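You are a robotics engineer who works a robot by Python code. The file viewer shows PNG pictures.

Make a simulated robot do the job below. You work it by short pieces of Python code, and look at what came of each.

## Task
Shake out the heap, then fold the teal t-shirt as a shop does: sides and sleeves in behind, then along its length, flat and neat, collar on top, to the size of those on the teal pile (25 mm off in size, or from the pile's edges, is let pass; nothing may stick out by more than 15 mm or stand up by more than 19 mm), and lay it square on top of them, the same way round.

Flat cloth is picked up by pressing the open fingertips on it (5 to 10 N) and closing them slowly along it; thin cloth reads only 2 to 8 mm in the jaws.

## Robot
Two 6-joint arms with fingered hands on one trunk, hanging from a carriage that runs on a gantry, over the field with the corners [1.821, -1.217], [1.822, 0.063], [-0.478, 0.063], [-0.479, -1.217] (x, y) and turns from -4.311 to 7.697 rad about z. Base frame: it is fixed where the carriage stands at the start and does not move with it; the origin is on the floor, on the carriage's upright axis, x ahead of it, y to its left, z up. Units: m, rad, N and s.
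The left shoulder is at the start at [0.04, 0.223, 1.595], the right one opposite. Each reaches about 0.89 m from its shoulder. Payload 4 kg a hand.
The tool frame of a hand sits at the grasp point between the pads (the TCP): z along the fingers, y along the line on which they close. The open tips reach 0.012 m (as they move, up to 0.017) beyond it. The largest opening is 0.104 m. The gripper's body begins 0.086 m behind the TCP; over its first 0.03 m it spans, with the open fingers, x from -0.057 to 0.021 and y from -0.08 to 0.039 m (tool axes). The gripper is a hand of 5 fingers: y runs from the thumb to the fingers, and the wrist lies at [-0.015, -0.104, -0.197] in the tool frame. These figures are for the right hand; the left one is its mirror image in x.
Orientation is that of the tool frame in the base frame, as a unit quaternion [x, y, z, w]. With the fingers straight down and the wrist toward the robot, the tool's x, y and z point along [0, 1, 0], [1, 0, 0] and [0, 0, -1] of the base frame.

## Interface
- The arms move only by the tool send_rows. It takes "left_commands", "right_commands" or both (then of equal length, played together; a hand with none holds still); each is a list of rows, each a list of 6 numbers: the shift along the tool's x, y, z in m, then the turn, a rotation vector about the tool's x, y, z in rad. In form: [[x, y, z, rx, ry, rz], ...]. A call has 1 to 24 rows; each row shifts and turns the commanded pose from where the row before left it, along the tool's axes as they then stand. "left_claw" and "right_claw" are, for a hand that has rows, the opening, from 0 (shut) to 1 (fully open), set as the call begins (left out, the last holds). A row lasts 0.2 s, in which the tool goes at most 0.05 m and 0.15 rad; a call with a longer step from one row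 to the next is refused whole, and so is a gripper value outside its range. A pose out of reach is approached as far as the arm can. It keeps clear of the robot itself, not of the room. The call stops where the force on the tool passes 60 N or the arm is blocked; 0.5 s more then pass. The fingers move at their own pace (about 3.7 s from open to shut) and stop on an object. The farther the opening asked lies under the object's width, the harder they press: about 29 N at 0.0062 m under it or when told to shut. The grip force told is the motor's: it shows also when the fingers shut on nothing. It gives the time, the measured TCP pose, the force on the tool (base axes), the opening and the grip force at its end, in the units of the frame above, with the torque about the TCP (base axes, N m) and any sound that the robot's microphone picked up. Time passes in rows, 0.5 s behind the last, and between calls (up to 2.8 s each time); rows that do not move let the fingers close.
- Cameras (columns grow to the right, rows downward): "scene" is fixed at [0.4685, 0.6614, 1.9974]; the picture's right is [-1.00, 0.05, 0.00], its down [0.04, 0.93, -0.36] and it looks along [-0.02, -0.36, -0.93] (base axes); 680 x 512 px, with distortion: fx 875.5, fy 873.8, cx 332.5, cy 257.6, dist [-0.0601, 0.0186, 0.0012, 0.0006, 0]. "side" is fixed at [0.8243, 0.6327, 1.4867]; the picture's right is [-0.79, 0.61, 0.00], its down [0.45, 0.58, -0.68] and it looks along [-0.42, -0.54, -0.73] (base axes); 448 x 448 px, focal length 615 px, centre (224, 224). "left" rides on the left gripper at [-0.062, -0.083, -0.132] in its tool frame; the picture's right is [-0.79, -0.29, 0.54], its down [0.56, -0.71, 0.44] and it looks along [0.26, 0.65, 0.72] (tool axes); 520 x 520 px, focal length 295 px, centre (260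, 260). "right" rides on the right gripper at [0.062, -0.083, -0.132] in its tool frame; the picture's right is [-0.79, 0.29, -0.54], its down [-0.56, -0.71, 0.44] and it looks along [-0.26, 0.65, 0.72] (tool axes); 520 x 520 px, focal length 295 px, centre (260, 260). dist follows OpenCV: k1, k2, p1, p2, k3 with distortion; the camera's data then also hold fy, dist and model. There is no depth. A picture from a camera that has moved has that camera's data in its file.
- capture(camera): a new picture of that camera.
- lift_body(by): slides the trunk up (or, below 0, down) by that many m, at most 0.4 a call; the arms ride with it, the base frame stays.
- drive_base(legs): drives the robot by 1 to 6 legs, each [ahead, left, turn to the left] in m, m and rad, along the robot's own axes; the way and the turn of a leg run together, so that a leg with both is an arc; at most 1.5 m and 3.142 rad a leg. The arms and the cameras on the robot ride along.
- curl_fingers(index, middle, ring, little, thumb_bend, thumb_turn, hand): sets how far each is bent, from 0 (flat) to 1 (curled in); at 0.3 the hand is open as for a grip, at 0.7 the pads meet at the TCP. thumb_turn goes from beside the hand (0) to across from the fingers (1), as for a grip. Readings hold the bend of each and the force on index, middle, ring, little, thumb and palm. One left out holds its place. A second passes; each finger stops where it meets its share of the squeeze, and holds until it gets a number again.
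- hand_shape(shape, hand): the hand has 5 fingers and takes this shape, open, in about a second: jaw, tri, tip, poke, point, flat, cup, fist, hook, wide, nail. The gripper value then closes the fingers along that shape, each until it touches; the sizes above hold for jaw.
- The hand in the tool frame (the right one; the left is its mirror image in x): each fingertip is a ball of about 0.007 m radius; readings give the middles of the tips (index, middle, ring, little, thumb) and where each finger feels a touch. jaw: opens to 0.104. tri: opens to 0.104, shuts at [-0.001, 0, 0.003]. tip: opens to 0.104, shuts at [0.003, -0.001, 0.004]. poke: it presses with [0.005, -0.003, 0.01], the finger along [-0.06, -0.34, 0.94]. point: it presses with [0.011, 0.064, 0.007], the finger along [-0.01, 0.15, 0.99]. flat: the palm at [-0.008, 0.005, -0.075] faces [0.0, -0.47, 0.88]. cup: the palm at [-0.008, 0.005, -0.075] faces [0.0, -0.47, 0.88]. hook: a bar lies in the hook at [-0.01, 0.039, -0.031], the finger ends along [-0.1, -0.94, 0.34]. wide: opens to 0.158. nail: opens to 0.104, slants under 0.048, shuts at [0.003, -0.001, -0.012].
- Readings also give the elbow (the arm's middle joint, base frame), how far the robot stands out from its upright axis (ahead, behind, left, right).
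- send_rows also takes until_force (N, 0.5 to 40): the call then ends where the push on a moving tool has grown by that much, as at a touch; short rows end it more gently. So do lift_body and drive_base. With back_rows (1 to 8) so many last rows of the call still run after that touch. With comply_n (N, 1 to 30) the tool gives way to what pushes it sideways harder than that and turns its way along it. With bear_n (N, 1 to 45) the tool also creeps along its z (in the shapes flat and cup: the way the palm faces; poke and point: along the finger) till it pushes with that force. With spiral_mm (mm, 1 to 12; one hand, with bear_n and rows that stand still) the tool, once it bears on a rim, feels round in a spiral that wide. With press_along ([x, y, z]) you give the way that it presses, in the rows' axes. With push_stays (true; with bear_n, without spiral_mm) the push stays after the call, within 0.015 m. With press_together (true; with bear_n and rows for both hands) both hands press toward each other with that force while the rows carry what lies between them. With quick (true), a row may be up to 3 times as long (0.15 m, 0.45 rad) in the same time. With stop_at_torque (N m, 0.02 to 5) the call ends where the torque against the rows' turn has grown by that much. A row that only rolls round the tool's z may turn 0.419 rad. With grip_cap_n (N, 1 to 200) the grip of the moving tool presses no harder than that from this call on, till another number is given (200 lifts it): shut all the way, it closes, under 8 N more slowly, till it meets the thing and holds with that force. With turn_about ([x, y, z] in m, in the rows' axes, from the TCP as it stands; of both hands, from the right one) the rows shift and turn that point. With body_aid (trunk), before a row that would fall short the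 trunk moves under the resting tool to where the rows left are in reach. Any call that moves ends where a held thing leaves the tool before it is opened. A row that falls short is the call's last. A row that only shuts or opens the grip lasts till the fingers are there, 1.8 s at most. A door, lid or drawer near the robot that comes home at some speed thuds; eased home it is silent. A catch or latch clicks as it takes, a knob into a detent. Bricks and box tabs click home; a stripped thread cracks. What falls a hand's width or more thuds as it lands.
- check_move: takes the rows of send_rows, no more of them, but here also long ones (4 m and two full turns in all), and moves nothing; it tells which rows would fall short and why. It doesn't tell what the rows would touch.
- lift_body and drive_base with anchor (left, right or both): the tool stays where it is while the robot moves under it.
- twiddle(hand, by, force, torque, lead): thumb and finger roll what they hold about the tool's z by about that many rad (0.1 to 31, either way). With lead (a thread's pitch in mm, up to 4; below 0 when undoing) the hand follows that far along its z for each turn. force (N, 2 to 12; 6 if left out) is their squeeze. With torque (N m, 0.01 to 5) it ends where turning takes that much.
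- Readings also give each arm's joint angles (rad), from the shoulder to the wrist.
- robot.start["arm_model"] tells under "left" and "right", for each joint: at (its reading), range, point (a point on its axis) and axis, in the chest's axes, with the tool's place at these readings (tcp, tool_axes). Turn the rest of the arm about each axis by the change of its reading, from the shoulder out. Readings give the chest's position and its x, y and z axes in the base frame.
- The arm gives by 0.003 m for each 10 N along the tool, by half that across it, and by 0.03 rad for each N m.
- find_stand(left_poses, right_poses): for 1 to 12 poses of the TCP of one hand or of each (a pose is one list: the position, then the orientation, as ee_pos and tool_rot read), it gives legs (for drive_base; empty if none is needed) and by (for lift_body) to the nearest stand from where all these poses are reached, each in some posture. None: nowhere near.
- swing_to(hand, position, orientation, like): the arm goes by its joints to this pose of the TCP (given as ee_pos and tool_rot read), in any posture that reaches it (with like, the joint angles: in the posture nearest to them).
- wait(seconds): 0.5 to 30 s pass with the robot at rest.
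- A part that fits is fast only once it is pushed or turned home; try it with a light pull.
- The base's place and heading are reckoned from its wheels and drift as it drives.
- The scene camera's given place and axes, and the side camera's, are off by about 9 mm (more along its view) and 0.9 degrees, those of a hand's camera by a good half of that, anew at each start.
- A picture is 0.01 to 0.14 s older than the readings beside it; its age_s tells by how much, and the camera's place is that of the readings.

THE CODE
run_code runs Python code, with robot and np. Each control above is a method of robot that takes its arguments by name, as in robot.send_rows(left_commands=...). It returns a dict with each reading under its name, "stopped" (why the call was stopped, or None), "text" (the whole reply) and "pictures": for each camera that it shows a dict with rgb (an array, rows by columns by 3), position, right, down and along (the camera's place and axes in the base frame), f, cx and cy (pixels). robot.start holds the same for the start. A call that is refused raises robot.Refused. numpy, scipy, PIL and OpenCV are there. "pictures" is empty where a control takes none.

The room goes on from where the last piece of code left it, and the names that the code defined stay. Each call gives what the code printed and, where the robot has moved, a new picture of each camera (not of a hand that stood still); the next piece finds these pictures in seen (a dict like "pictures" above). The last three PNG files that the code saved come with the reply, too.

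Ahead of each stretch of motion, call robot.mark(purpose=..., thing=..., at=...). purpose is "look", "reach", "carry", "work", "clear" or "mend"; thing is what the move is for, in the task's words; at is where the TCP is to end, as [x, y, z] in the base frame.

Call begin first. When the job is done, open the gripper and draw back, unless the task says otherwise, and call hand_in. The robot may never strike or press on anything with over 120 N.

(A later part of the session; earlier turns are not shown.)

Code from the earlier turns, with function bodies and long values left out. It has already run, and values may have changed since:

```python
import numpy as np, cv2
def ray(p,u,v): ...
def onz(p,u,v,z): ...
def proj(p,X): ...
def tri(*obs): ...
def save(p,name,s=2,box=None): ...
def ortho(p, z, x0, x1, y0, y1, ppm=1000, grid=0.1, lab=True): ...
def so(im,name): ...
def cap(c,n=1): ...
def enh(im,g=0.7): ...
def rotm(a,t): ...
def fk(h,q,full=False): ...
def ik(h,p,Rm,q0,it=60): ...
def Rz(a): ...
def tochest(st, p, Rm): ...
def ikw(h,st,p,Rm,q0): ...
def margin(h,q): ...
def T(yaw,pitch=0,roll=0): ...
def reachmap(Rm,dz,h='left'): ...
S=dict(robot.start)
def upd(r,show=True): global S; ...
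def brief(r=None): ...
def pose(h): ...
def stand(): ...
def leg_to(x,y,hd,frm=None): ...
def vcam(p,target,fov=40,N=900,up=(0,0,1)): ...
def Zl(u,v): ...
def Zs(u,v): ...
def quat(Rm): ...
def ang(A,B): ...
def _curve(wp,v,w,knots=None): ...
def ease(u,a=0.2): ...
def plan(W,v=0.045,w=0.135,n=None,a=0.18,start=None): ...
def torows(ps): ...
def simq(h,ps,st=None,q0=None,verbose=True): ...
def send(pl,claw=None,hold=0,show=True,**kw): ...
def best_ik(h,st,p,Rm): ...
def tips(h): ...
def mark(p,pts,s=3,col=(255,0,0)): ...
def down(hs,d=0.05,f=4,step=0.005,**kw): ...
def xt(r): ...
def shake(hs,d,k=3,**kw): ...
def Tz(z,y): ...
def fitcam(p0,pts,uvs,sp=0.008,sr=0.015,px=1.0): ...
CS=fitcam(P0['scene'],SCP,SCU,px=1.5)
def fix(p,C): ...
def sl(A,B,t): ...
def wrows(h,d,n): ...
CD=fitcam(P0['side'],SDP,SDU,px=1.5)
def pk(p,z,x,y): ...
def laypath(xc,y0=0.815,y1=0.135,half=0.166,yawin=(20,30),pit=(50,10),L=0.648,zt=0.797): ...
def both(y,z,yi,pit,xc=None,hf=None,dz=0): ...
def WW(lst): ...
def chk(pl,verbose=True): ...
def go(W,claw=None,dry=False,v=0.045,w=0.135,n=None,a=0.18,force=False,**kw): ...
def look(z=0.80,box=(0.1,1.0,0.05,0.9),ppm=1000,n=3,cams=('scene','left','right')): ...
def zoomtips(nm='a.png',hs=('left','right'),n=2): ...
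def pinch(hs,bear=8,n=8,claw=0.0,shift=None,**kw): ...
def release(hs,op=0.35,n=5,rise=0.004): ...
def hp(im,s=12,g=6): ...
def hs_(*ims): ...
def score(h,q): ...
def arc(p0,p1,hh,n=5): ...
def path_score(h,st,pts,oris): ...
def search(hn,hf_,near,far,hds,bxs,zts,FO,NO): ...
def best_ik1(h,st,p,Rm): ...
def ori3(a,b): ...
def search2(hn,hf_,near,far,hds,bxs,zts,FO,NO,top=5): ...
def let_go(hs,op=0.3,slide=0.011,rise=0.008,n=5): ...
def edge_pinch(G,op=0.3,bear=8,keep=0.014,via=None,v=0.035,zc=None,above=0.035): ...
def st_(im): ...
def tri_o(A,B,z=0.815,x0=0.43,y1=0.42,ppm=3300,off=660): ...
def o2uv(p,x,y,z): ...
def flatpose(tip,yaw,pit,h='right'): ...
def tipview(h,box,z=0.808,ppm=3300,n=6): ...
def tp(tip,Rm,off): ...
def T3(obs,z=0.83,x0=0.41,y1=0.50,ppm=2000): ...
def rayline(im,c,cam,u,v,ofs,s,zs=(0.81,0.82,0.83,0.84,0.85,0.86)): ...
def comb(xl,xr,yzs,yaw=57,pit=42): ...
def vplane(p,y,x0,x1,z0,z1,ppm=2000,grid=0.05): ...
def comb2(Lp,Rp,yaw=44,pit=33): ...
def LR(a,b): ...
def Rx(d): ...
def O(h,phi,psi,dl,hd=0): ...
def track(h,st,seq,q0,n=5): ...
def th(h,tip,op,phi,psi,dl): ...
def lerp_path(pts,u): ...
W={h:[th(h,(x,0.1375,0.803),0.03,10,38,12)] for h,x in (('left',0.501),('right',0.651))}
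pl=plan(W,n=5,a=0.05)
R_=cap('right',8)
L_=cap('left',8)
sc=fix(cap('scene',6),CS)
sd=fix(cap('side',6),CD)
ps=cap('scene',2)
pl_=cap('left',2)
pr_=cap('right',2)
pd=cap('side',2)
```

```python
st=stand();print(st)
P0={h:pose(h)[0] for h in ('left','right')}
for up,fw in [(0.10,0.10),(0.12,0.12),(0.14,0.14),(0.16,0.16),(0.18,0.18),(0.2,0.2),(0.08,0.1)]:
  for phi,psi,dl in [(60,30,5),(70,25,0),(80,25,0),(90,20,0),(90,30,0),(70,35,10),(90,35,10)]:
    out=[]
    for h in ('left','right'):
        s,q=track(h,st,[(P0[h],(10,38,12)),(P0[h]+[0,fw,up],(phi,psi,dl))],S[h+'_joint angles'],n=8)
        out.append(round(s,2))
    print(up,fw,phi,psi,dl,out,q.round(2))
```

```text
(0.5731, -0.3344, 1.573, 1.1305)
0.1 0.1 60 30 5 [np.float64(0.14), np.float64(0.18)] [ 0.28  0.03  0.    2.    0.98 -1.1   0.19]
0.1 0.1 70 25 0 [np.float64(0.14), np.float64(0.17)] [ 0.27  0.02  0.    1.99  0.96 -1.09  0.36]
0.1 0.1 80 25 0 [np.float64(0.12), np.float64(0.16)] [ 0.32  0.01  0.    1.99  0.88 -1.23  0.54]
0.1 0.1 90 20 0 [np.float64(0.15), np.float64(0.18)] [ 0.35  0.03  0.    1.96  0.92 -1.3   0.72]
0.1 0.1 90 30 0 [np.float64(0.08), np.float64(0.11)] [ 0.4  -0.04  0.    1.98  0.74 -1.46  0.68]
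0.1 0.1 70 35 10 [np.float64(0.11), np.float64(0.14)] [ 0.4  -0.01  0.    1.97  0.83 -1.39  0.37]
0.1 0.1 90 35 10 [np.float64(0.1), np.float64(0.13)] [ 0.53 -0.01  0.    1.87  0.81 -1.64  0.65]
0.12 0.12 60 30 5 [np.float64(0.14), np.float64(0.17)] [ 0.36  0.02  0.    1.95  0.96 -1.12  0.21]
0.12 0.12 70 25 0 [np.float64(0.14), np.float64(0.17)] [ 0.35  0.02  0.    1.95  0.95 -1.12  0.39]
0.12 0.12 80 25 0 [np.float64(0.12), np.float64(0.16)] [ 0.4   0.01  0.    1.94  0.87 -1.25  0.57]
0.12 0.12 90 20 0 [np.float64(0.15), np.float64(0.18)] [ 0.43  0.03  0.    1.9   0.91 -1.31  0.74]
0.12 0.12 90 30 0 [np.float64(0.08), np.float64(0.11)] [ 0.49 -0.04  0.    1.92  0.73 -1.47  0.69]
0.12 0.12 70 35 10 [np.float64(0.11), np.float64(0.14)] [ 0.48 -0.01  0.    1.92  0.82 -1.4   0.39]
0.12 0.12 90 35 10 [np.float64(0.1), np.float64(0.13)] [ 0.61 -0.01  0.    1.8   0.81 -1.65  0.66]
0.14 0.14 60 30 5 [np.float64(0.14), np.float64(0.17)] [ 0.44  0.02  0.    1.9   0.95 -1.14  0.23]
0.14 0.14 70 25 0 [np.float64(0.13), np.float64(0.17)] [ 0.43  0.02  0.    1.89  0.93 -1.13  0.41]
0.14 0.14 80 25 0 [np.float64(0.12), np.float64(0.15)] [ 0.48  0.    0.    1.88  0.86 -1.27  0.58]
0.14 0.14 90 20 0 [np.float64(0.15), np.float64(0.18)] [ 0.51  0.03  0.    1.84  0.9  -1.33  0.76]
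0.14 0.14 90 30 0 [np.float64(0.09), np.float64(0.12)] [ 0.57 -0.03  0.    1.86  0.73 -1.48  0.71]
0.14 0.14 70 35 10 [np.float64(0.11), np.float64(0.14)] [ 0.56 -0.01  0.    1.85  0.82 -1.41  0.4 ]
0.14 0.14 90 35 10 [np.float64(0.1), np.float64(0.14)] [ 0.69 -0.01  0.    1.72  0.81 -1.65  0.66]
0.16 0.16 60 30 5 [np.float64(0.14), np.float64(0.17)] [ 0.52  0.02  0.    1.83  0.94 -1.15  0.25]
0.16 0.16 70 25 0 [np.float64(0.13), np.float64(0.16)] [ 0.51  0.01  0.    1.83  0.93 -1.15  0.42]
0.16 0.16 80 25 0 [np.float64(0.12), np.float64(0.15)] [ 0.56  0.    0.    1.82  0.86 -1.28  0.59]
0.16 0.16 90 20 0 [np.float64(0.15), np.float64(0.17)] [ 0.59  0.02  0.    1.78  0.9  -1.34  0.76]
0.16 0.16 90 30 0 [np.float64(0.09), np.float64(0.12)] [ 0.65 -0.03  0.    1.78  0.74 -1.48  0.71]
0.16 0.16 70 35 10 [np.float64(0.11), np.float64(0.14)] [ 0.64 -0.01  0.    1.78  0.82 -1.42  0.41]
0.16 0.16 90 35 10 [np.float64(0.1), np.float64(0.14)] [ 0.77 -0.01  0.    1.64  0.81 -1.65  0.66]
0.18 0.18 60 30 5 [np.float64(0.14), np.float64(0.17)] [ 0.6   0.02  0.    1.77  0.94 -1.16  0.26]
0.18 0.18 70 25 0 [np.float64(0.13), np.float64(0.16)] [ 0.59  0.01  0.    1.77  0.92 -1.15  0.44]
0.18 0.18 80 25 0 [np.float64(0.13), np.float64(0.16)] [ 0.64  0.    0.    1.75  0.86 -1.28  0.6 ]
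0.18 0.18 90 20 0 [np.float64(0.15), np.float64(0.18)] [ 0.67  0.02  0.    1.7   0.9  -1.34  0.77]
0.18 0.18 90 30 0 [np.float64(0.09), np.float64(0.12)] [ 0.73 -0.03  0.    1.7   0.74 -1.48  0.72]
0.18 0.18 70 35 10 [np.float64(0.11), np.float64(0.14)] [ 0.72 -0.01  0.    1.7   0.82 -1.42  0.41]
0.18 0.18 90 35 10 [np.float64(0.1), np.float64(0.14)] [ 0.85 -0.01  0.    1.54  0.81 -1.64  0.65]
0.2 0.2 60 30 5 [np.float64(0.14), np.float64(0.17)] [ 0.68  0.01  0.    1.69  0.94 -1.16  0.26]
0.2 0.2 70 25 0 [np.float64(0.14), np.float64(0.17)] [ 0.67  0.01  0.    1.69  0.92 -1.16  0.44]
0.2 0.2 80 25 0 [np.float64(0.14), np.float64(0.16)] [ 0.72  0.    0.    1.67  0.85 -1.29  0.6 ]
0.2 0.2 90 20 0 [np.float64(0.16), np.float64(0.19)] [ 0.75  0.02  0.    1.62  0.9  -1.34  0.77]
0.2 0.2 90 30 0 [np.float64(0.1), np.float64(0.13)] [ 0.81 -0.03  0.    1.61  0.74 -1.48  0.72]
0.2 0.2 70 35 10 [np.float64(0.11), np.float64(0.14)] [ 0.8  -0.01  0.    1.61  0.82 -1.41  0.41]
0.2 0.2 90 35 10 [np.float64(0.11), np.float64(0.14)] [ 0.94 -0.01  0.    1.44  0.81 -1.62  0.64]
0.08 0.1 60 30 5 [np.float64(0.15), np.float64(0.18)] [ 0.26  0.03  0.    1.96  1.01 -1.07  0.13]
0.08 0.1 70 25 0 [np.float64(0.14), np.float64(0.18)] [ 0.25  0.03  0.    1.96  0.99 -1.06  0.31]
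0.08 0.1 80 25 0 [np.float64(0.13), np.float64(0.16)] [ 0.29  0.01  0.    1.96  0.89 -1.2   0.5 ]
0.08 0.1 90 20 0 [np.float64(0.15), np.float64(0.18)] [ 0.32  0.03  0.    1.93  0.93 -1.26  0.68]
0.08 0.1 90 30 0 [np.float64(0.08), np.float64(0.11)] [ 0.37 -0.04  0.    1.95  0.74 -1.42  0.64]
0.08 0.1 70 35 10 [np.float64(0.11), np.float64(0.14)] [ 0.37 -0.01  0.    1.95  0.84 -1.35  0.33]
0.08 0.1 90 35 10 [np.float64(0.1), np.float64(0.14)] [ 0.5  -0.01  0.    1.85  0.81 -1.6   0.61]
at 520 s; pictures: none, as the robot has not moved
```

```python
import itertools,time
t0=time.time()
q90={}
for h in ('left','right'):
    s,q90[h]=track(h,st,[(P0[h],(10,38,12)),(P0[h]+[0,0.18,0.18],(80,35,10))],S[h+'_joint angles'],n=8)
res=[]
for psi,dl in [(38,12),(35,0),(30,10),(30,0),(25,0),(20,0),(30,-10)]:
  for phi in (130,140,150,160):
    best=(-9,)
    for fwd in (0.45,0.55,0.65,0.72):
      for dz in (-0.25,-0.33,-0.41,-0.5):
        ss=[]
        for h in ('left','right'):
            p1=np.array([st[0]+(-0.0755 if h=='left' else 0.0755),st[1]+fwd,st[3]+dz])
            s,q=track(h,st,[(P0[h]+[0,0.18,0.18],(80,35,10)),(p1,(phi,psi,dl))],q90[h],n=4)
            ss.append(s)
            if s<-0.5:break
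        if min(ss)>best[0]:best=(round(min(ss),2),fwd,dz,q.round(2))
    print(psi,dl,phi,best)
print(time.time()-t0)
```

```text
38 12 130 (np.float64(0.27), 0.55, -0.41, array([ 0.61, -0.02,  0.  ,  1.16,  0.79, -1.73,  0.68]))
38 12 140 (np.float64(0.22), 0.55, -0.41, array([ 0.71, -0.02,  0.  ,  0.96,  0.81, -1.79,  0.74]))
38 12 150 (np.float64(0.17), 0.55, -0.41, array([ 0.85, -0.02,  0.  ,  0.67,  0.82, -1.8 ,  0.76]))
38 12 160 (np.float64(0.12), 0.45, -0.5, array([ 0.56, -0.02,  0.  ,  0.85,  0.83, -1.84,  0.81]))
35 0 130 (np.float64(0.29), 0.65, -0.41, array([ 0.87, -0.04,  0.  ,  0.71,  0.7 , -1.39,  0.59]))
35 0 140 (np.float64(0.29), 0.65, -0.33, array([ 0.98, -0.04,  0.  ,  0.77,  0.69, -1.64,  0.81]))
35 0 150 (np.float64(0.2), 0.55, -0.41, array([ 0.63, -0.04,  0.  ,  1.14,  0.7 , -1.8 ,  0.95]))
35 0 160 (np.float64(0.15), 0.55, -0.41, array([ 0.73, -0.04,  0.  ,  0.93,  0.73, -1.85,  1.  ]))
30 10 130 (np.float64(0.31), 0.65, -0.33, array([ 0.97,  0.01,  0.  ,  0.7 ,  0.89, -1.58,  0.67]))
30 10 140 (np.float64(0.29), 0.55, -0.41, array([ 0.6 ,  0.01,  0.  ,  1.12,  0.9 , -1.72,  0.84]))
30 10 150 (np.float64(0.23), 0.55, -0.41, array([ 0.69,  0.01,  0.  ,  0.95,  0.92, -1.78,  0.92]))
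30 10 160 (np.float64(0.18), 0.55, -0.41, array([ 0.81,  0.01,  0.  ,  0.7 ,  0.92, -1.81,  0.95]))
30 0 130 (np.float64(0.3), 0.65, -0.33, array([ 0.8 , -0.02,  0.  ,  1.08,  0.74, -1.57,  0.83]))
30 0 140 (np.float64(0.3), 0.65, -0.33, array([ 0.91, -0.02,  0.  ,  0.87,  0.75, -1.63,  0.89]))
30 0 150 (np.float64(0.17), 0.65, -0.25, array([ 1.05, -0.02,  0.  ,  0.84,  0.79, -1.84,  1.09]))
30 0 160 (np.float64(0.18), 0.55, -0.41, array([ 0.67, -0.02,  0.  ,  1.04,  0.78, -1.83,  1.08]))
25 0 130 (np.float64(0.31), 0.65, -0.25, array([ 0.8 , -0.01,  0.  ,  1.29,  0.81, -1.68,  1.03]))
25 0 140 (np.float64(0.31), 0.65, -0.33, array([ 0.85, -0.01,  0.  ,  0.97,  0.8 , -1.6 ,  0.96]))
25 0 150 (np.float64(0.31), 0.65, -0.33, array([ 0.97, -0.01,  0.  ,  0.73,  0.81, -1.65,  1.  ]))
25 0 160 (np.float64(0.21), 0.55, -0.41, array([ 0.61, -0.01,  0.  ,  1.13,  0.83, -1.8 ,  1.16]))
20 0 130 (np.float64(0.31), 0.72, -0.25, array([ 1.06,  0.01,  0.  ,  0.75,  0.86, -1.44,  0.87]))
20 0 140 (np.float64(0.31), 0.65, -0.41, array([ 0.84,  0.01,  0.  ,  0.69,  0.88, -1.37,  0.79]))
20 0 150 (np.float64(0.31), 0.65, -0.33, array([ 0.89,  0.01,  0.  ,  0.87,  0.85, -1.63,  1.09]))
20 0 160 (np.float64(0.19), 0.65, -0.33, array([ 1.04,  0.01,  0.  ,  0.57,  0.85, -1.65,  1.11]))
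30 -10 130 (np.float64(0.27), 0.72, -0.33, array([ 1.  , -0.06,  0.  ,  0.71,  0.6 , -1.3 ,  0.76]))
30 -10 140 (np.float64(0.26), 0.65, -0.41, array([ 0.78, -0.07,  0.  ,  0.9 ,  0.58, -1.42,  0.85]))
30 -10 150 (np.float64(0.26), 0.65, -0.33, array([ 0.9 , -0.07,  0.  ,  0.93,  0.59, -1.69,  1.04]))
30 -10 160 (np.float64(0.2), 0.65, -0.33, array([ 1.08, -0.06,  0.  ,  0.58,  0.61, -1.68,  1.05]))
4.777698278427124
at 520 s; pictures: none, as the robot has not moved
```

```python
W={}
for h in ('left','right'):
    p=P0[h]
    W[h]=[(p+[0,0.005,0.045],O(h,28,37,9)),(p+[0,0.07,0.125],O(h,60,36,4)),(p+[0,0.15,0.20],O(h,82,35,0))]
pl=go(W,dry=True,v=0.025,w=0.10)
robot.mark(purpose='carry',thing='the folded teal t-shirt',at=[0.576,0.29,1.18])
r=go(W,v=0.025,w=0.10)
for h in W:
    t=np.array(S[h+'_fingertips']);print(h,t.round(3).tolist())
```

```text
left rows 15 err 0.0001 margin 0.28 maxdq 0.26 q_end [ 0.68 -0.1   0.    1.88  0.62 -1.54  0.64]
right rows 15 err 0.0001 margin 0.27 maxdq 0.27 q_end [ 0.67 -0.07  0.    1.89  0.64 -1.53  0.65]
left rows 15 err 0.0001 margin 0.28 maxdq 0.26 q_end [ 0.68 -0.1   0.    1.88  0.62 -1.54  0.64]
right rows 15 err 0.0001 margin 0.27 maxdq 0.27 q_end [ 0.67 -0.07  0.    1.89  0.64 -1.53  0.65]
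  >> ["left joints allow a turn about the tool's z of: [2.094, -0.873]", "right joints allow a turn about the tool's z of: [0.873, -2.094]"]
t 526.7 stopped None base [0.5714, -0.3364, 1.573] chest z 1.1304
  left [0.5005, 0.2903, 1.0097] F [-0.5, 0.0, 0.1] w 0.0 ff 28.0 q [0.677, -0.103, 0.0, 1.866, 0.621, -1.532, 0.635]
  right [0.6514, 0.2898, 1.0099] F [0.8, 0.1, -4.4] w 0.0 ff 28.8 q [0.674, -0.075, 0.0, 1.88, 0.635, -1.534, 0.646]
left [[-0.006, 0.008, 0.005], [0.009, 0.005, 0.005], [0.026, 0.001, -0.0], [0.042, 0.0, -0.012], [0.002, -0.012, 0.004]]
right [[0.006, 0.005, 0.006], [-0.01, 0.005, 0.004], [-0.026, 0.004, 0.0], [-0.042, 0.001, -0.012], [-0.002, -0.013, 0.004]]
at 527 s; pictures: scene, right, left, side
```

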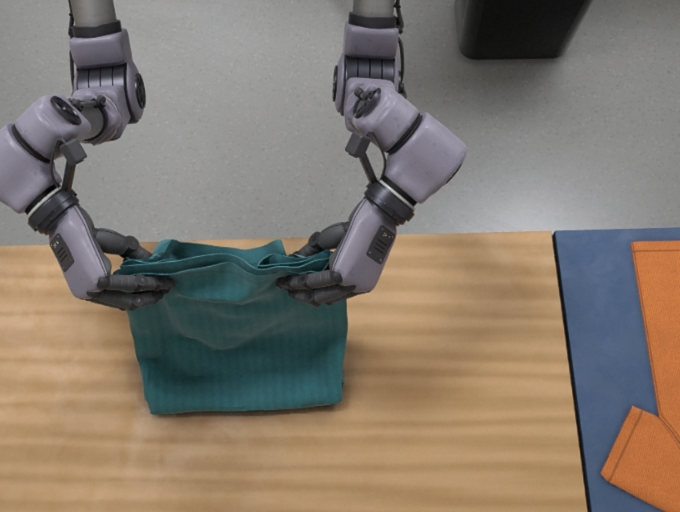

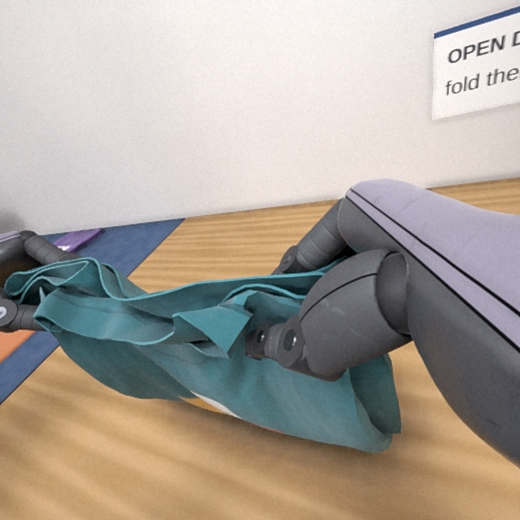

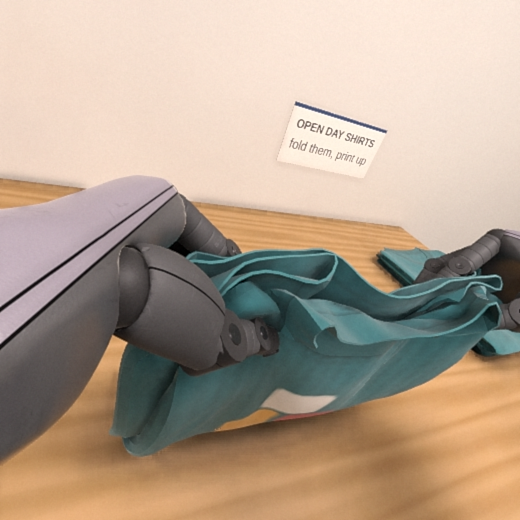

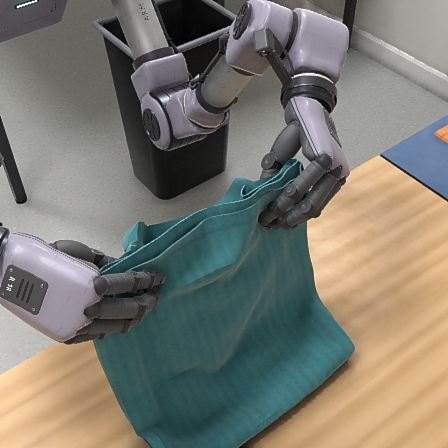

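```python
st=stand()
res=[]
t0=time.time()
for cz in (1.22,1.26,1.30,1.34,1.38):
  for f0 in (0.36,0.39,0.42,0.45):
    for phi0,psi0 in [(90,35),(105,35),(90,25),(105,25)]:
      ss=[]
      for h in ('left','right'):
        sx=(-0.0755 if h=='left' else 0.0755)
        s_=(0,0,np.pi/2,cz)
        seq=[(np.array([sx,0.62,cz-0.12]),(82,35,0)),(np.array([sx,f0,1.15]),(phi0,psi0,0)),(np.array([sx,f0+0.03,1.09]),(phi0+5,psi0,0)),(np.array([sx,f0+0.15,0.98]),(120,psi0,0)),(np.array([sx,f0+0.275,0.905]),(140,psi0,0))]
        s,q=track(h,s_,seq,S[h+'_joint angles'],n=3);ss.append(s)
        if s<-0.5:break
      res.append((round(min(ss),2),cz,f0,phi0,psi0))
res.sort(reverse=True)
for r_ in res[:25]:print(r_)
print(time.time()-t0)
```

```text
(np.float64(-1.67), 1.38, 0.45, 105, 35)
(np.float64(-1.67), 1.38, 0.45, 105, 25)
(np.float64(-1.67), 1.38, 0.45, 90, 35)
(np.float64(-1.67), 1.38, 0.45, 90, 25)
(np.float64(-1.67), 1.38, 0.42, 105, 35)
(np.float64(-1.67), 1.38, 0.42, 105, 25)
(np.float64(-1.67), 1.38, 0.42, 90, 35)
(np.float64(-1.67), 1.38, 0.42, 90, 25)
(np.float64(-1.67), 1.34, 0.45, 105, 35)
(np.float64(-1.67), 1.34, 0.45, 105, 25)
(np.float64(-1.67), 1.34, 0.45, 90, 35)
(np.float64(-1.67), 1.34, 0.45, 90, 25)
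(np.float64(-1.67), 1.3, 0.45, 90, 35)
(np.float64(-1.67), 1.3, 0.36, 105, 35)
(np.float64(-1.67), 1.26, 0.42, 105, 35)
(np.float64(-1.67), 1.26, 0.39, 105, 35)
(np.float64(-1.67), 1.26, 0.36, 105, 35)
(np.float64(-1.67), 1.26, 0.36, 90, 25)
(np.float64(-1.67), 1.22, 0.45, 105, 35)
(np.float64(-1.67), 1.22, 0.42, 105, 35)
(np.float64(-1.67), 1.22, 0.39, 105, 35)
(np.float64(-1.67), 1.22, 0.36, 105, 35)
(np.float64(-1.67), 1.22, 0.36, 90, 35)
(np.float64(-1.67), 1.22, 0.36, 90, 25)
(np.float64(-2.0), 1.38, 0.39, 105, 35)
1.204315423965454
at 527 s; pictures: none, as the robot has not moved
```

```python
def feas(fwd,dz,a,h='left'):
    s_=(0,0,np.pi/2,1.3);sx=(-0.0755 if h=='left' else 0.0755)
    s,q=track(h,s_,[(np.array([sx,0.62,1.18]),(82,35,0)),(np.array([sx,0.6,1.05]),(100,35,0)),(np.array([sx,fwd,1.3+dz]),a)],S[h+'_joint angles'],n=3)
    return s
F=np.arange(0.38,0.80,0.04)
for a in [(85,35,0),(90,25,0),(105,35,0),(120,35,0),(140,35,0),(140,25,0)]:
    print(a,'fwd',F.round(2))
    for dz in (-0.05,-0.12,-0.2,-0.28,-0.36,-0.44,-0.52):
        print('  %.2f'%dz,' '.join('%5.2f'%max(-1,feas(f,dz,a)) for f in F))
```

```text
(85, 35, 0) fwd [0.38 0.42 0.46 0.5  0.54 0.58 0.62 0.66 0.7  0.74 0.78]
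  -0.05 -1.00 -1.00 -1.00  0.02  0.05  0.06  0.07  0.07  0.07  0.07  0.07
  -0.12 -1.00 -1.00 -0.06 -0.01  0.02  0.05  0.07  0.07  0.07  0.07  0.07
  -0.20 -1.00 -1.00 -0.04  0.00  0.03  0.05  0.07  0.07  0.07  0.07  0.07
  -0.28 -1.00 -0.03  0.00  0.03  0.05  0.07  0.07  0.07  0.07  0.07  0.07
  -0.36  0.02  0.03  0.05  0.06  0.07  0.07  0.07  0.07  0.07  0.07 -1.00
  -0.44  0.05  0.06  0.06  0.07  0.07  0.07  0.07  0.07  0.07 -1.00 -1.00
  -0.52  0.06  0.06  0.07  0.07  0.07  0.07  0.07  0.07 -1.00 -1.00 -1.00
(90, 25, 0) fwd [0.38 0.42 0.46 0.5  0.54 0.58 0.62 0.66 0.7  0.74 0.78]
  -0.05 -1.00 -1.00  0.03  0.07  0.07  0.07  0.07  0.07  0.07  0.07  0.07
  -0.12 -1.00 -1.00  0.05  0.07  0.07  0.07  0.07  0.07  0.07  0.07  0.07
  -0.20 -1.00 -1.00  0.07  0.07  0.07  0.07  0.07  0.07  0.07  0.07  0.07
  -0.28  0.03  0.07  0.07  0.07  0.07  0.07  0.07  0.07  0.07  0.07 -1.00
  -0.36  0.07  0.07  0.07  0.07  0.07  0.07  0.07  0.07  0.07  0.07 -1.00
  -0.44  0.07  0.07  0.07  0.07  0.07  0.07  0.07  0.07  0.02 -1.00 -1.00
  -0.52  0.07  0.07  0.07  0.07  0.07  0.07  0.07 -1.00 -1.00 -1.00 -1.00
(105, 35, 0) fwd [0.38 0.42 0.46 0.5  0.54 0.58 0.62 0.66 0.7  0.74 0.78]
  -0.05 -1.00 -1.00 -1.00 -1.00 -1.00  0.01  0.07  0.07  0.07  0.07 -1.00
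  -0.12 -1.00 -1.00 -1.00 -1.00  0.03  0.07  0.07  0.07  0.07  0.07 -1.00
  -0.20 -1.00 -1.00 -0.00  0.03  0.05  0.06  0.07  0.07  0.07  0.07 -1.00
  -0.28 -0.06 -0.02  0.01  0.04  0.05  0.07  0.07  0.07  0.07  0.07 -1.00
  -0.36 -0.01  0.02  0.04  0.05  0.07  0.07  0.07  0.07  0.07 -1.00 -1.00
  -0.44  0.04  0.05  0.06  0.07  0.07  0.07  0.07  0.07  0.06 -1.00 -1.00
  -0.52  0.06  0.06  0.07  0.07  0.07  0.07  0.07 -1.00 -1.00 -1.00 -1.00
(120, 35, 0) fwd [0.38 0.42 0.46 0.5  0.54 0.58 0.62 0.66 0.7  0.74 0.78]
  -0.05 -1.00 -1.00 -1.00 -1.00 -1.00 -1.00 -1.00  0.07  0.07 -1.00 -1.00
  -0.12 -1.00 -1.00 -1.00 -1.00 -1.00 -1.00  0.05  0.07  0.07  0.07 -1.00
  -0.20 -1.00 -1.00 -1.00 -1.00  0.01  0.07  0.07  0.07  0.07  0.07 -1.00
  -0.28 -1.00  0.01  0.04  0.05  0.07  0.07  0.07  0.07  0.07 -1.00 -1.00
  -0.36  0.01  0.03  0.05  0.06  0.07  0.07  0.07  0.07  0.07 -1.00 -1.00
  -0.44  0.04  0.06  0.06  0.07  0.07  0.07  0.07  0.07 -1.00 -1.00 -1.00
  -0.52  0.06  0.07  0.07  0.07  0.07  0.07  0.07 -1.00 -1.00 -1.00 -1.00
(140, 35, 0) fwd [0.38 0.42 0.46 0.5  0.54 0.58 0.62 0.66 0.7  0.74 0.78]
  -0.05 -1.00 -1.00 -1.00 -1.00 -1.00 -1.00 -1.00 -1.00 -1.00 -1.00 -1.00
  -0.12 -1.00 -1.00 -1.00 -1.00 -1.00 -1.00 -1.00  0.04 -1.00 -1.00 -1.00
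  -0.20 -1.00 -1.00 -1.00 -1.00 -1.00 -1.00  0.01  0.07 -1.00 -1.00 -1.00
  -0.28 -1.00 -1.00 -1.00 -1.00 -1.00  0.06  0.07  0.07 -1.00 -1.00 -1.00
  -0.36 -1.00 -1.00  0.04  0.07  0.07  0.07  0.07 -1.00 -1.00 -1.00 -1.00
  -0.44  0.06  0.07  0.07  0.07  0.07  0.07  0.07 -1.00 -1.00 -1.00 -1.00
  -0.52  0.07  0.07  0.07  0.07  0.07 -1.00 -1.00 -1.00 -1.00 -1.00 -1.00
(140, 25, 0) fwd [0.38 0.42 0.46 0.5  0.54 0.58 0.62 0.66 0.7  0.74 0.78]
  -0.05 -1.00 -1.00 -1.00 -1.00 -1.00 -1.00 -1.00  0.03  0.07 -1.00 -1.00
  -0.12 -1.00 -1.00 -1.00 -1.00 -1.00 -1.00  0.01  0.07  0.07 -1.00 -1.00
  -0.20 -1.00 -1.00 -1.00 -1.00 -1.00  0.04  0.07  0.07  0.07 -1.00 -1.00
  -0.28 -1.00  0.01  0.03  0.07  0.07  0.07  0.07  0.07 -0.02 -1.00 -1.00
  -0.36  0.07  0.07  0.07  0.07  0.07  0.07  0.07  0.07 -1.00 -1.00 -1.00
  -0.44  0.07  0.07  0.07  0.07  0.07  0.07  0.07 -1.00 -1.00 -1.00 -1.00
  -0.52  0.07  0.07  0.07  0.07  0.07  0.07 -1.00 -1.00 -1.00 -1.00 -1.00
at 527 s; pictures: none, as the robot has not moved
```

```python
r=upd(robot.lift_body(by=0.165))
for h in ('left','right'):
    t=np.array(S[h+'_fingertips']);print(h,t[0,1]-t[4,1])
```

```text
t 533.2 stopped None base [0.5714, -0.3364, 1.573] chest z 1.2952
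  left [0.5002, 0.2905, 1.1738] F [-0.4, -0.1, 0.2] w 0.0 ff 28.6 q [0.675, -0.103, 0.0, 1.866, 0.621, -1.529, 0.632]
  right [0.6518, 0.2895, 1.1743] F [0.9, -0.3, -4.2] w 0.0 ff 28.7 q [0.672, -0.073, 0.0, 1.881, 0.635, -1.532, 0.644]
left 0.02
right 0.0182
at 534 s; pictures: scene, right, left, side
```

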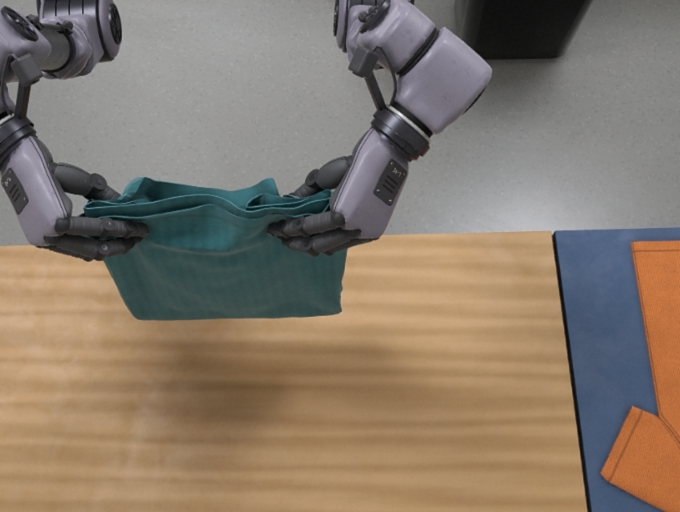

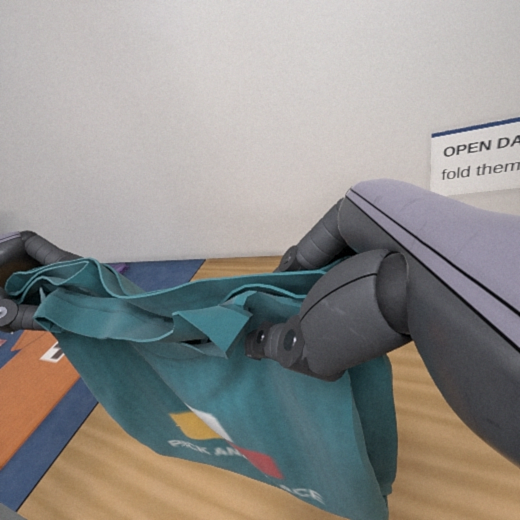

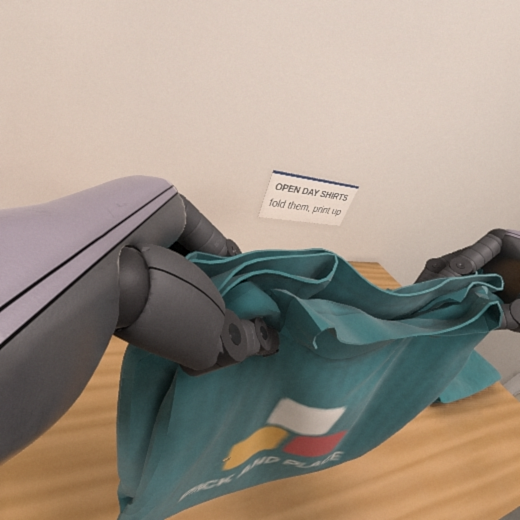

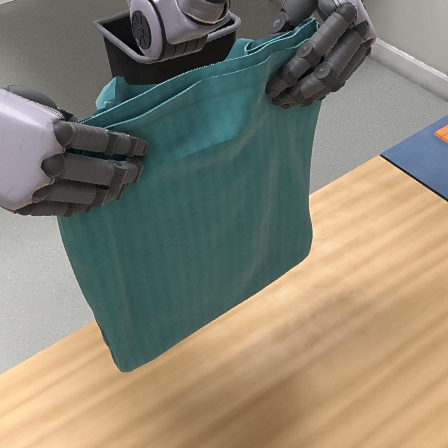

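```python
ps=fix(cap('scene',3),CS);pd=fix(cap('side',3),CD)
pl_=cap('left',2);pr_=cap('right',2)
a=cv2.resize(enh(ps['rgb'],0.7)[150:350,50:390],None,fx=3,fy=3,interpolation=cv2.INTER_CUBIC)
so(a,'a.png')
so(cv2.resize(enh(pd['rgb'],0.7),None,fx=2,fy=2,interpolation=cv2.INTER_CUBIC),'b.png')
so(np.hstack([enh(pl_['rgb'],0.8),enh(pr_['rgb'],0.8)]),'c.png')
```

```text
at 534 s; pictures: a.png, b.png, c.png
```

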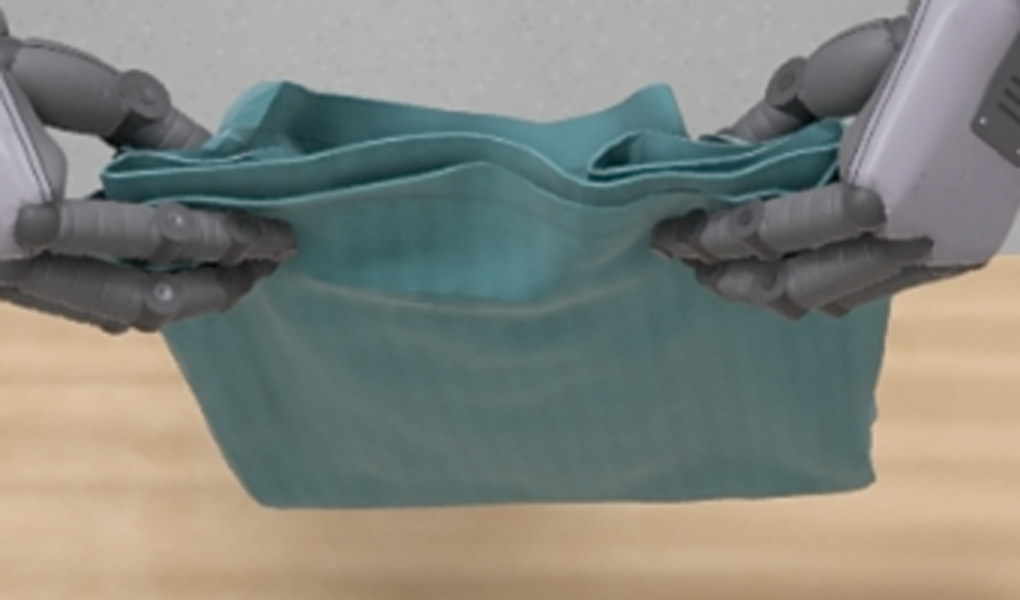

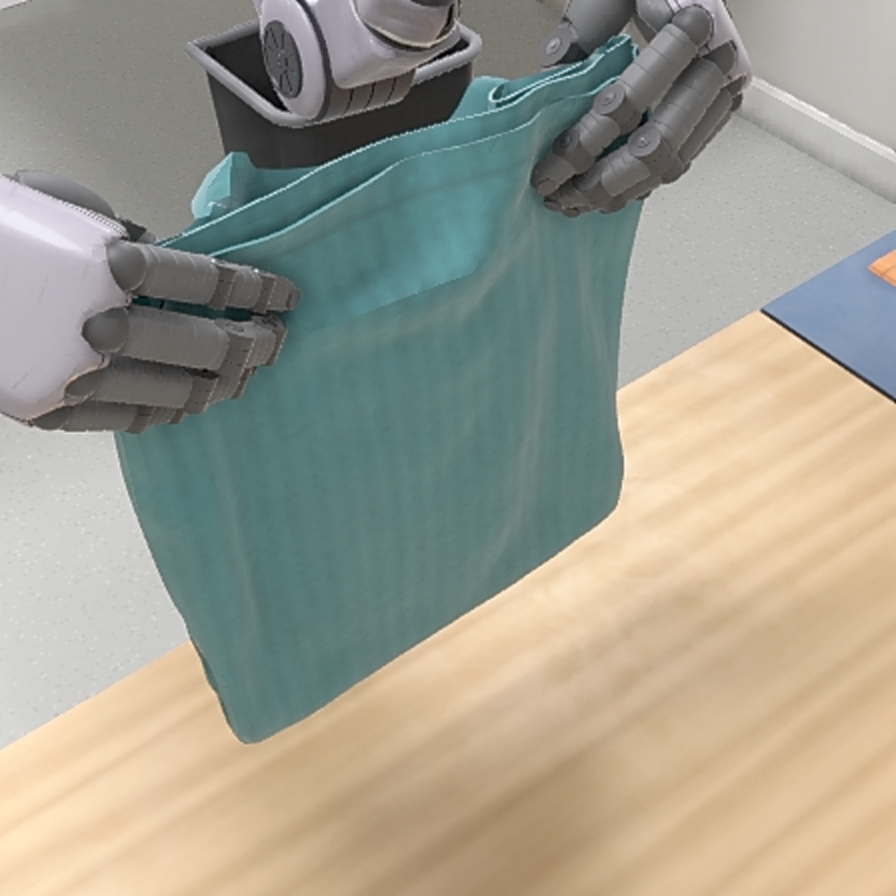

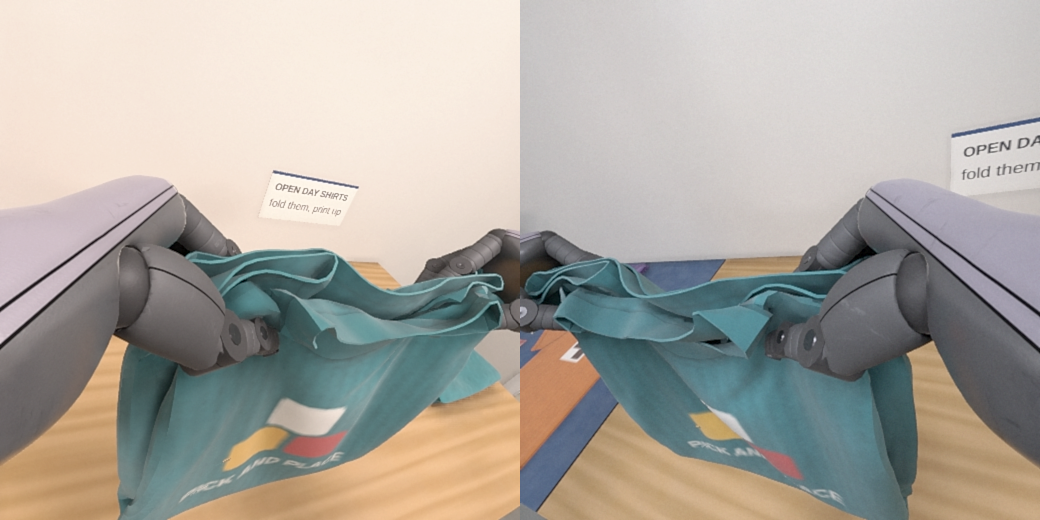

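```python
print(tri((ps,50+266/3,150+504/3),(pd,247/2,742/2)))
print(tri((ps,50+872/3,150+485/3),(pd,618/2,507/2)))
so(vplane(pd,0.295,0.38,0.78,0.84,1.26),'a.png')
so(np.hstack([vplane(pl_,0.275,0.38,0.78,0.84,1.26,1500),vplane(pr_,0.275,0.38,0.78,0.84,1.26,1500)]),'b.png')
```

```text
(array([0.7004, 0.3041, 0.9124]), [0.0021, 0.0021])
(array([0.4353, 0.3062, 0.9115]), [0.001, 0.001])
at 534 s; pictures: a.png, b.png
```

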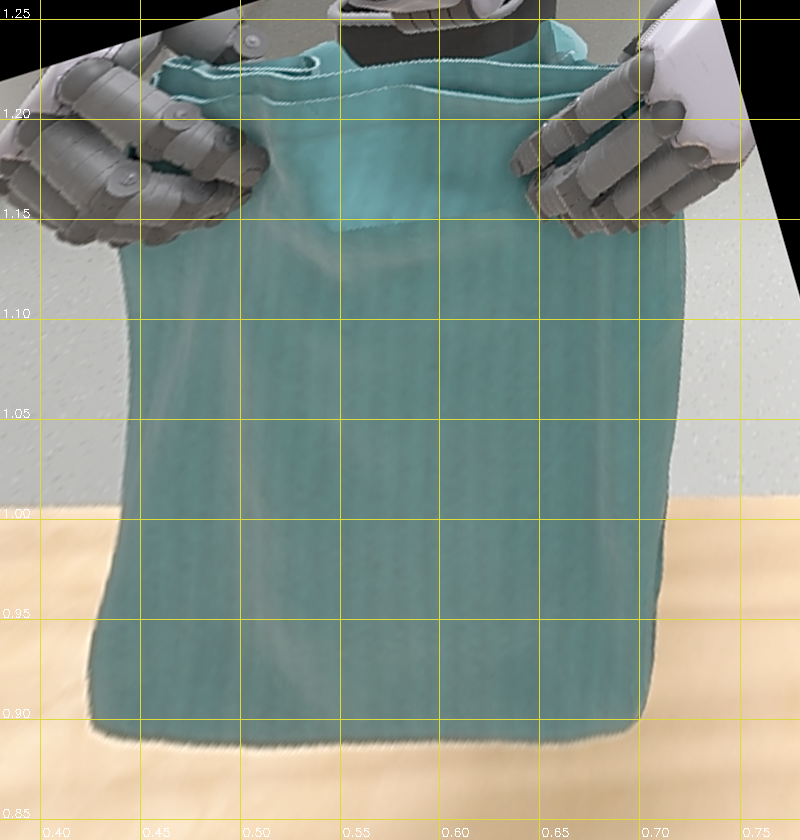

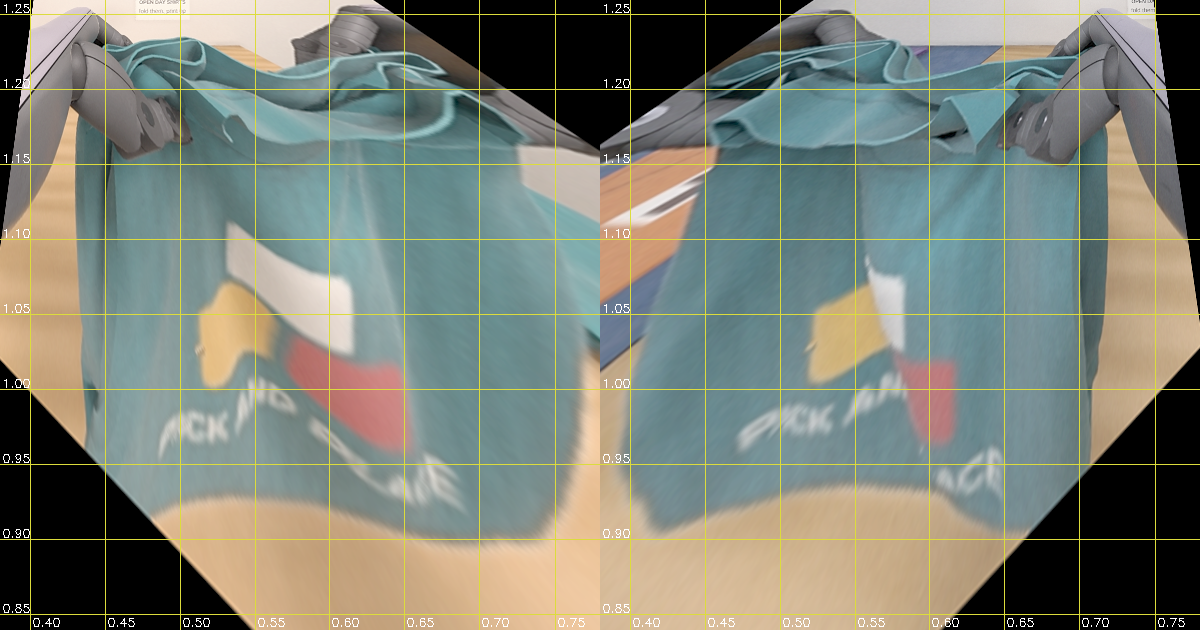

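```python
PILE=np.array([[1.056,0.329,0.837],[1.320,0.349,0.837],[1.292,0.667,0.837],[1.025,0.646,0.837]])
b0=np.array(S['robot x, y, heading'])
def moved(p,b):
    Rr=Rz(b[2]-b0[2]);q=dict(p)
    q['position']=Rr@(np.array(p['position'])-[b0[0],b0[1],0])+[b[0],b[1],0]
    for k in('right','down','along'):q[k]=Rr@np.array(p[k])
    return q
print(pl_['position'],pr_['position'])
ims=[]
for b in [(0.85,-0.3364,1.573),(1.24,-0.38,1.6528),(1.237,-0.30,1.6528),(1.227,-0.176,1.6528)]:
    row=[]
    for p in (pl_,pr_):
        q=moved(p,b);im=enh(p['rgb'],0.8).copy()
        E=np.vstack([np.linspace(PILE[i],PILE[(i+1)%4],20) for i in range(4)]);uv=proj(q,E)
        for u,v in uv:cv2.circle(im,(int(np.clip(u,-999,999)),int(np.clip(v,-999,999))),3,(255,0,0),-1)
        row.append(cv2.resize(im,None,fx=0.7,fy=0.7))
    ims.append(np.vstack(row))
so(np.hstack(ims),'a.png')
```

```text
[0.4265 0.1915 1.2893] [0.7246 0.1912 1.2899]
at 534 s; pictures: a.png
```

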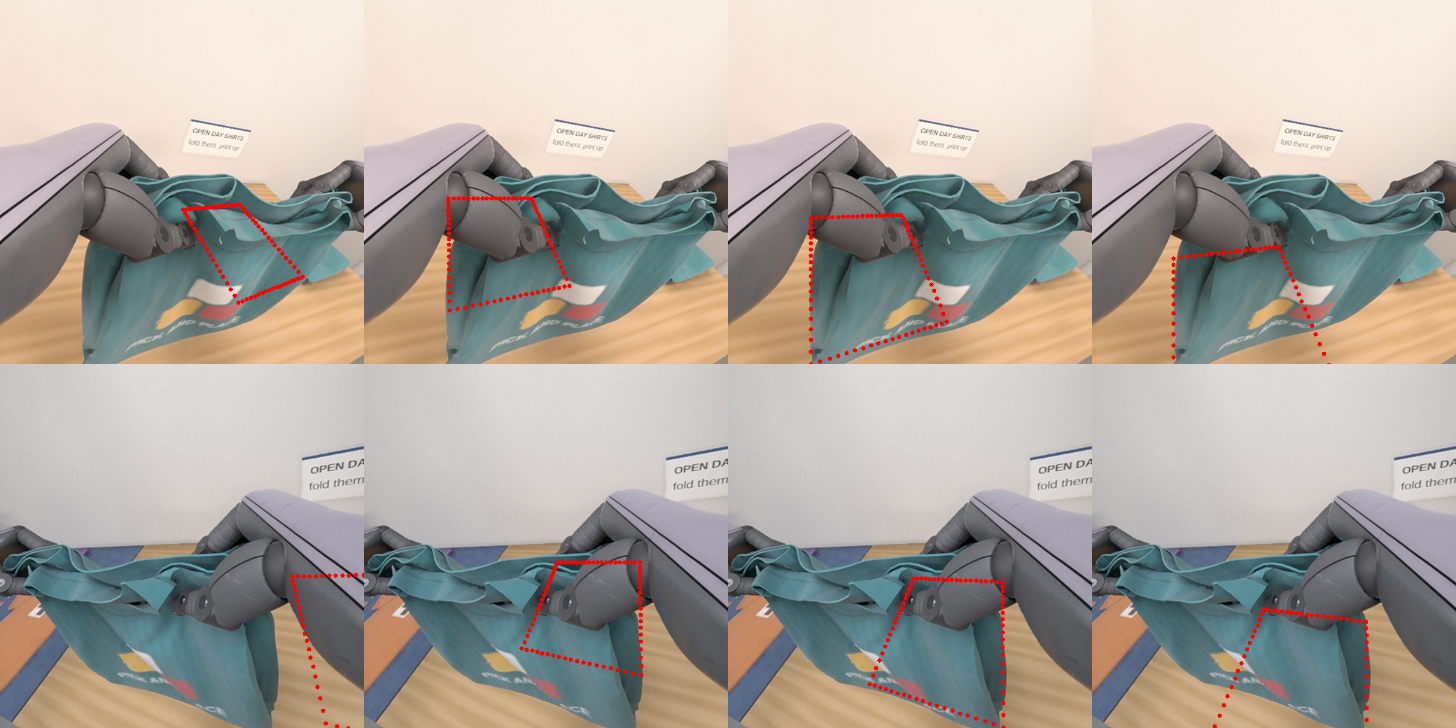

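```python
pl_=cap('left',4)
im=cv2.resize(enh(pl_['rgb'],0.8)[320:440,400:520],None,fx=7,fy=7,interpolation=cv2.INTER_CUBIC)
for z,c in((0.837,(255,0,0)),(0.801,(0,0,255))):
    Pz=PILE.copy();Pz[:,2]=z
    E=np.vstack([np.linspace(Pz[i],Pz[(i+1)%4],20) for i in range(4)]);uv=proj(pl_,E)
    for u,v in uv:cv2.circle(im,(int((u-400)*7),int((v-320)*7)),2,c,-1)
so(im,'a.png')
ims=[]
for b in [(0.95,-0.28,1.61),(1.0,-0.26,1.62),(1.05,-0.24,1.63),(1.1,-0.22,1.64)]:
    row=[]
    for p in (pl_,pr_):
        q=moved(p,b);im=enh(p['rgb'],0.8).copy()
        E=np.vstack([np.linspace(PILE[i],PILE[(i+1)%4],20) for i in range(4)]);uv=proj(q,E)
        for u,v in uv:cv2.circle(im,(int(np.clip(u,-999,999)),int(np.clip(v,-999,999))),3,(255,0,0),-1)
        row.append(cv2.resize(im,None,fx=0.7,fy=0.7))
    ims.append(np.vstack(row))
so(np.hstack(ims),'b.png')
```

```text
at 534 s; pictures: a.png, b.png
```

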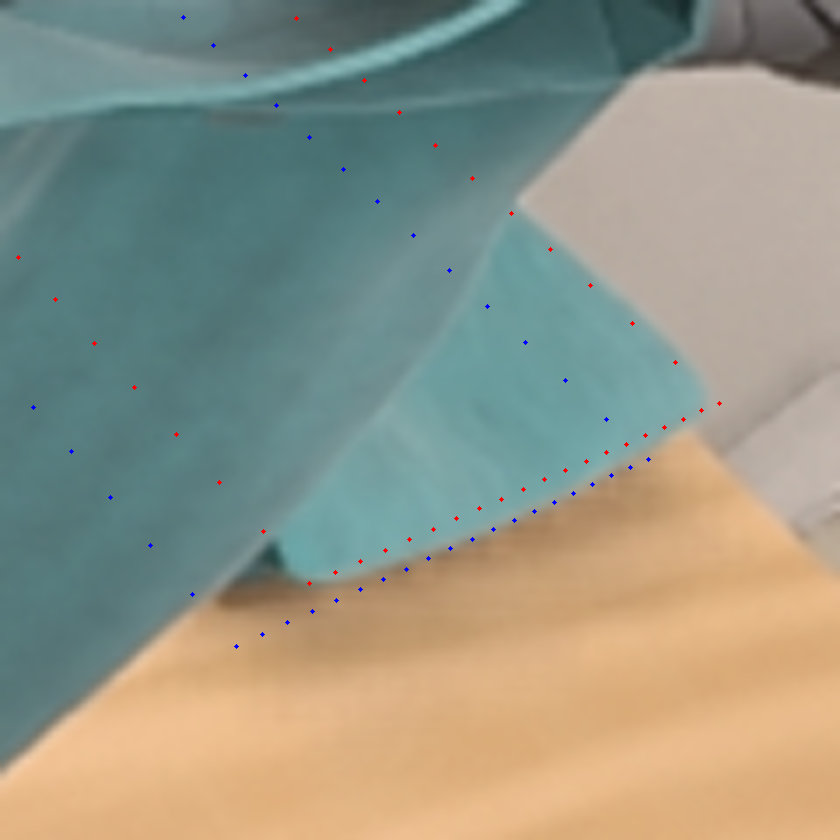

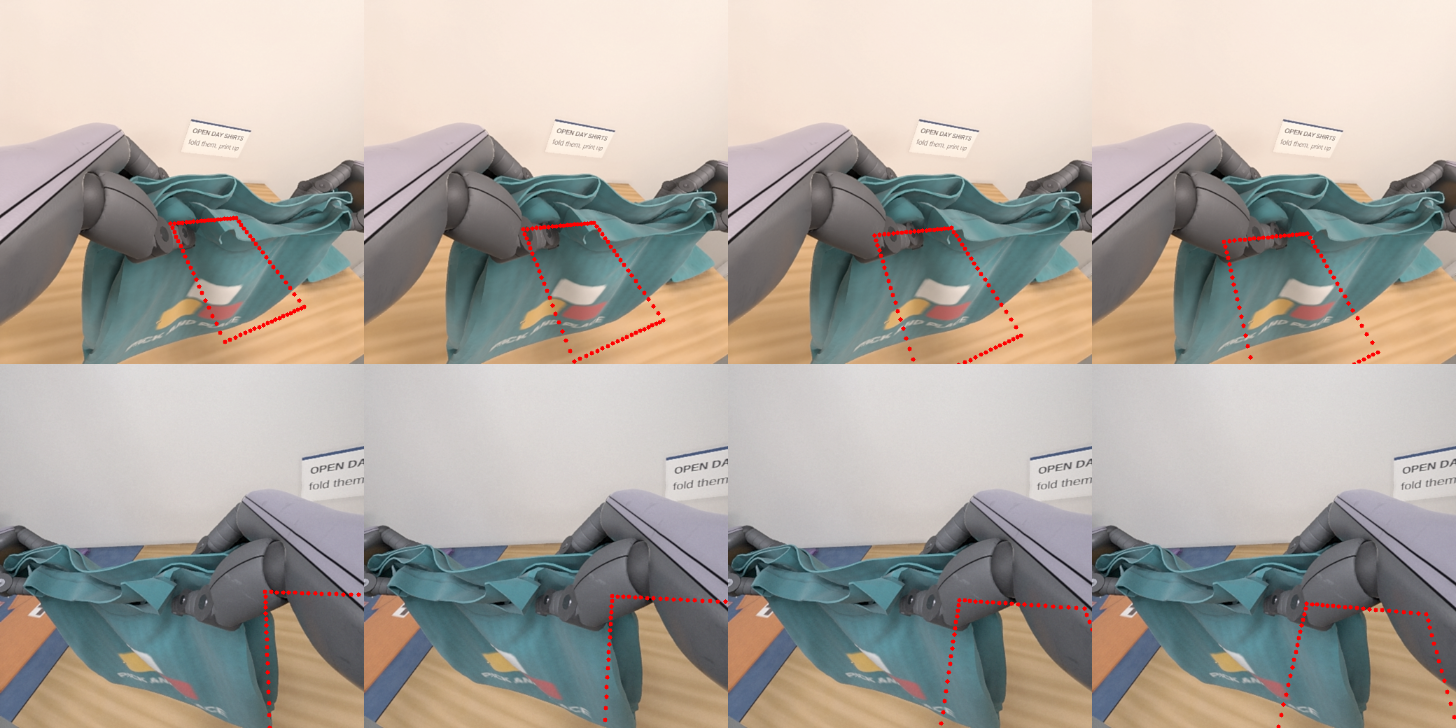

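```python
HD=4.7;U=np.array([-np.sin(np.radians(HD)),np.cos(np.radians(HD)),0]);V=np.array([U[1],-U[0],0])
NE=np.array([1.188,0.339,0])
B=NE+U*(-0.517)+V*(0.003-0.006)
print(B)
leg=leg_to(B[0],B[1],np.radians(90+HD));print(leg)
robot.mark(purpose='carry',thing='the folded teal t-shirt, to the teal pile',at=[1.182,0.448,1.174])
r=upd(robot.drive_base(legs=[leg]))
print([l for l in r['text'].split('\n') if not l.startswith(('left_','right_'))])
for h in ('left','right'):
    t=np.array(S[h+'_fingertips']);print(h,t[0,1]-t[4,1])
```

```text
[ 1.2274 -0.1765  0.    ]
[0.13216648634629968, -0.6622986403872214, 0.0798268016386301]
t 538.2 stopped None base [1.2266, -0.1708, 1.657] chest z 1.2953
  left [1.1067, 0.4449, 1.1746] F [0.0, 0.2, 0.3] w 0.0 ff 28.9 q [0.677, -0.101, 0.0, 1.866, 0.623, -1.531, 0.634]
  right [1.2579, 0.4557, 1.175] F [0.7, -0.3, -3.9] w 0.0 ff 29.1 q [0.672, -0.073, 0.0, 1.881, 0.635, -1.534, 0.646]
['time_s: 538.2', 'trunk travel left (down, up): [-0.468, 0.332]', 'robot x, y, heading: [1.2266, -0.1708, 1.657]', 'stands out: [0.67, 0.09, 0.29, 0.3]', 'chest position: [1.2278, -0.1739, 1.2953]', 'chest axes: [[-0.0812, 0.9967, 0.0], [-0.9967, -0.0812, -0.0002], [-0.0002, 0.0, 1.0]]']
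left 0.02
right 0.0182
at 538 s; pictures: scene, right, left, side
```

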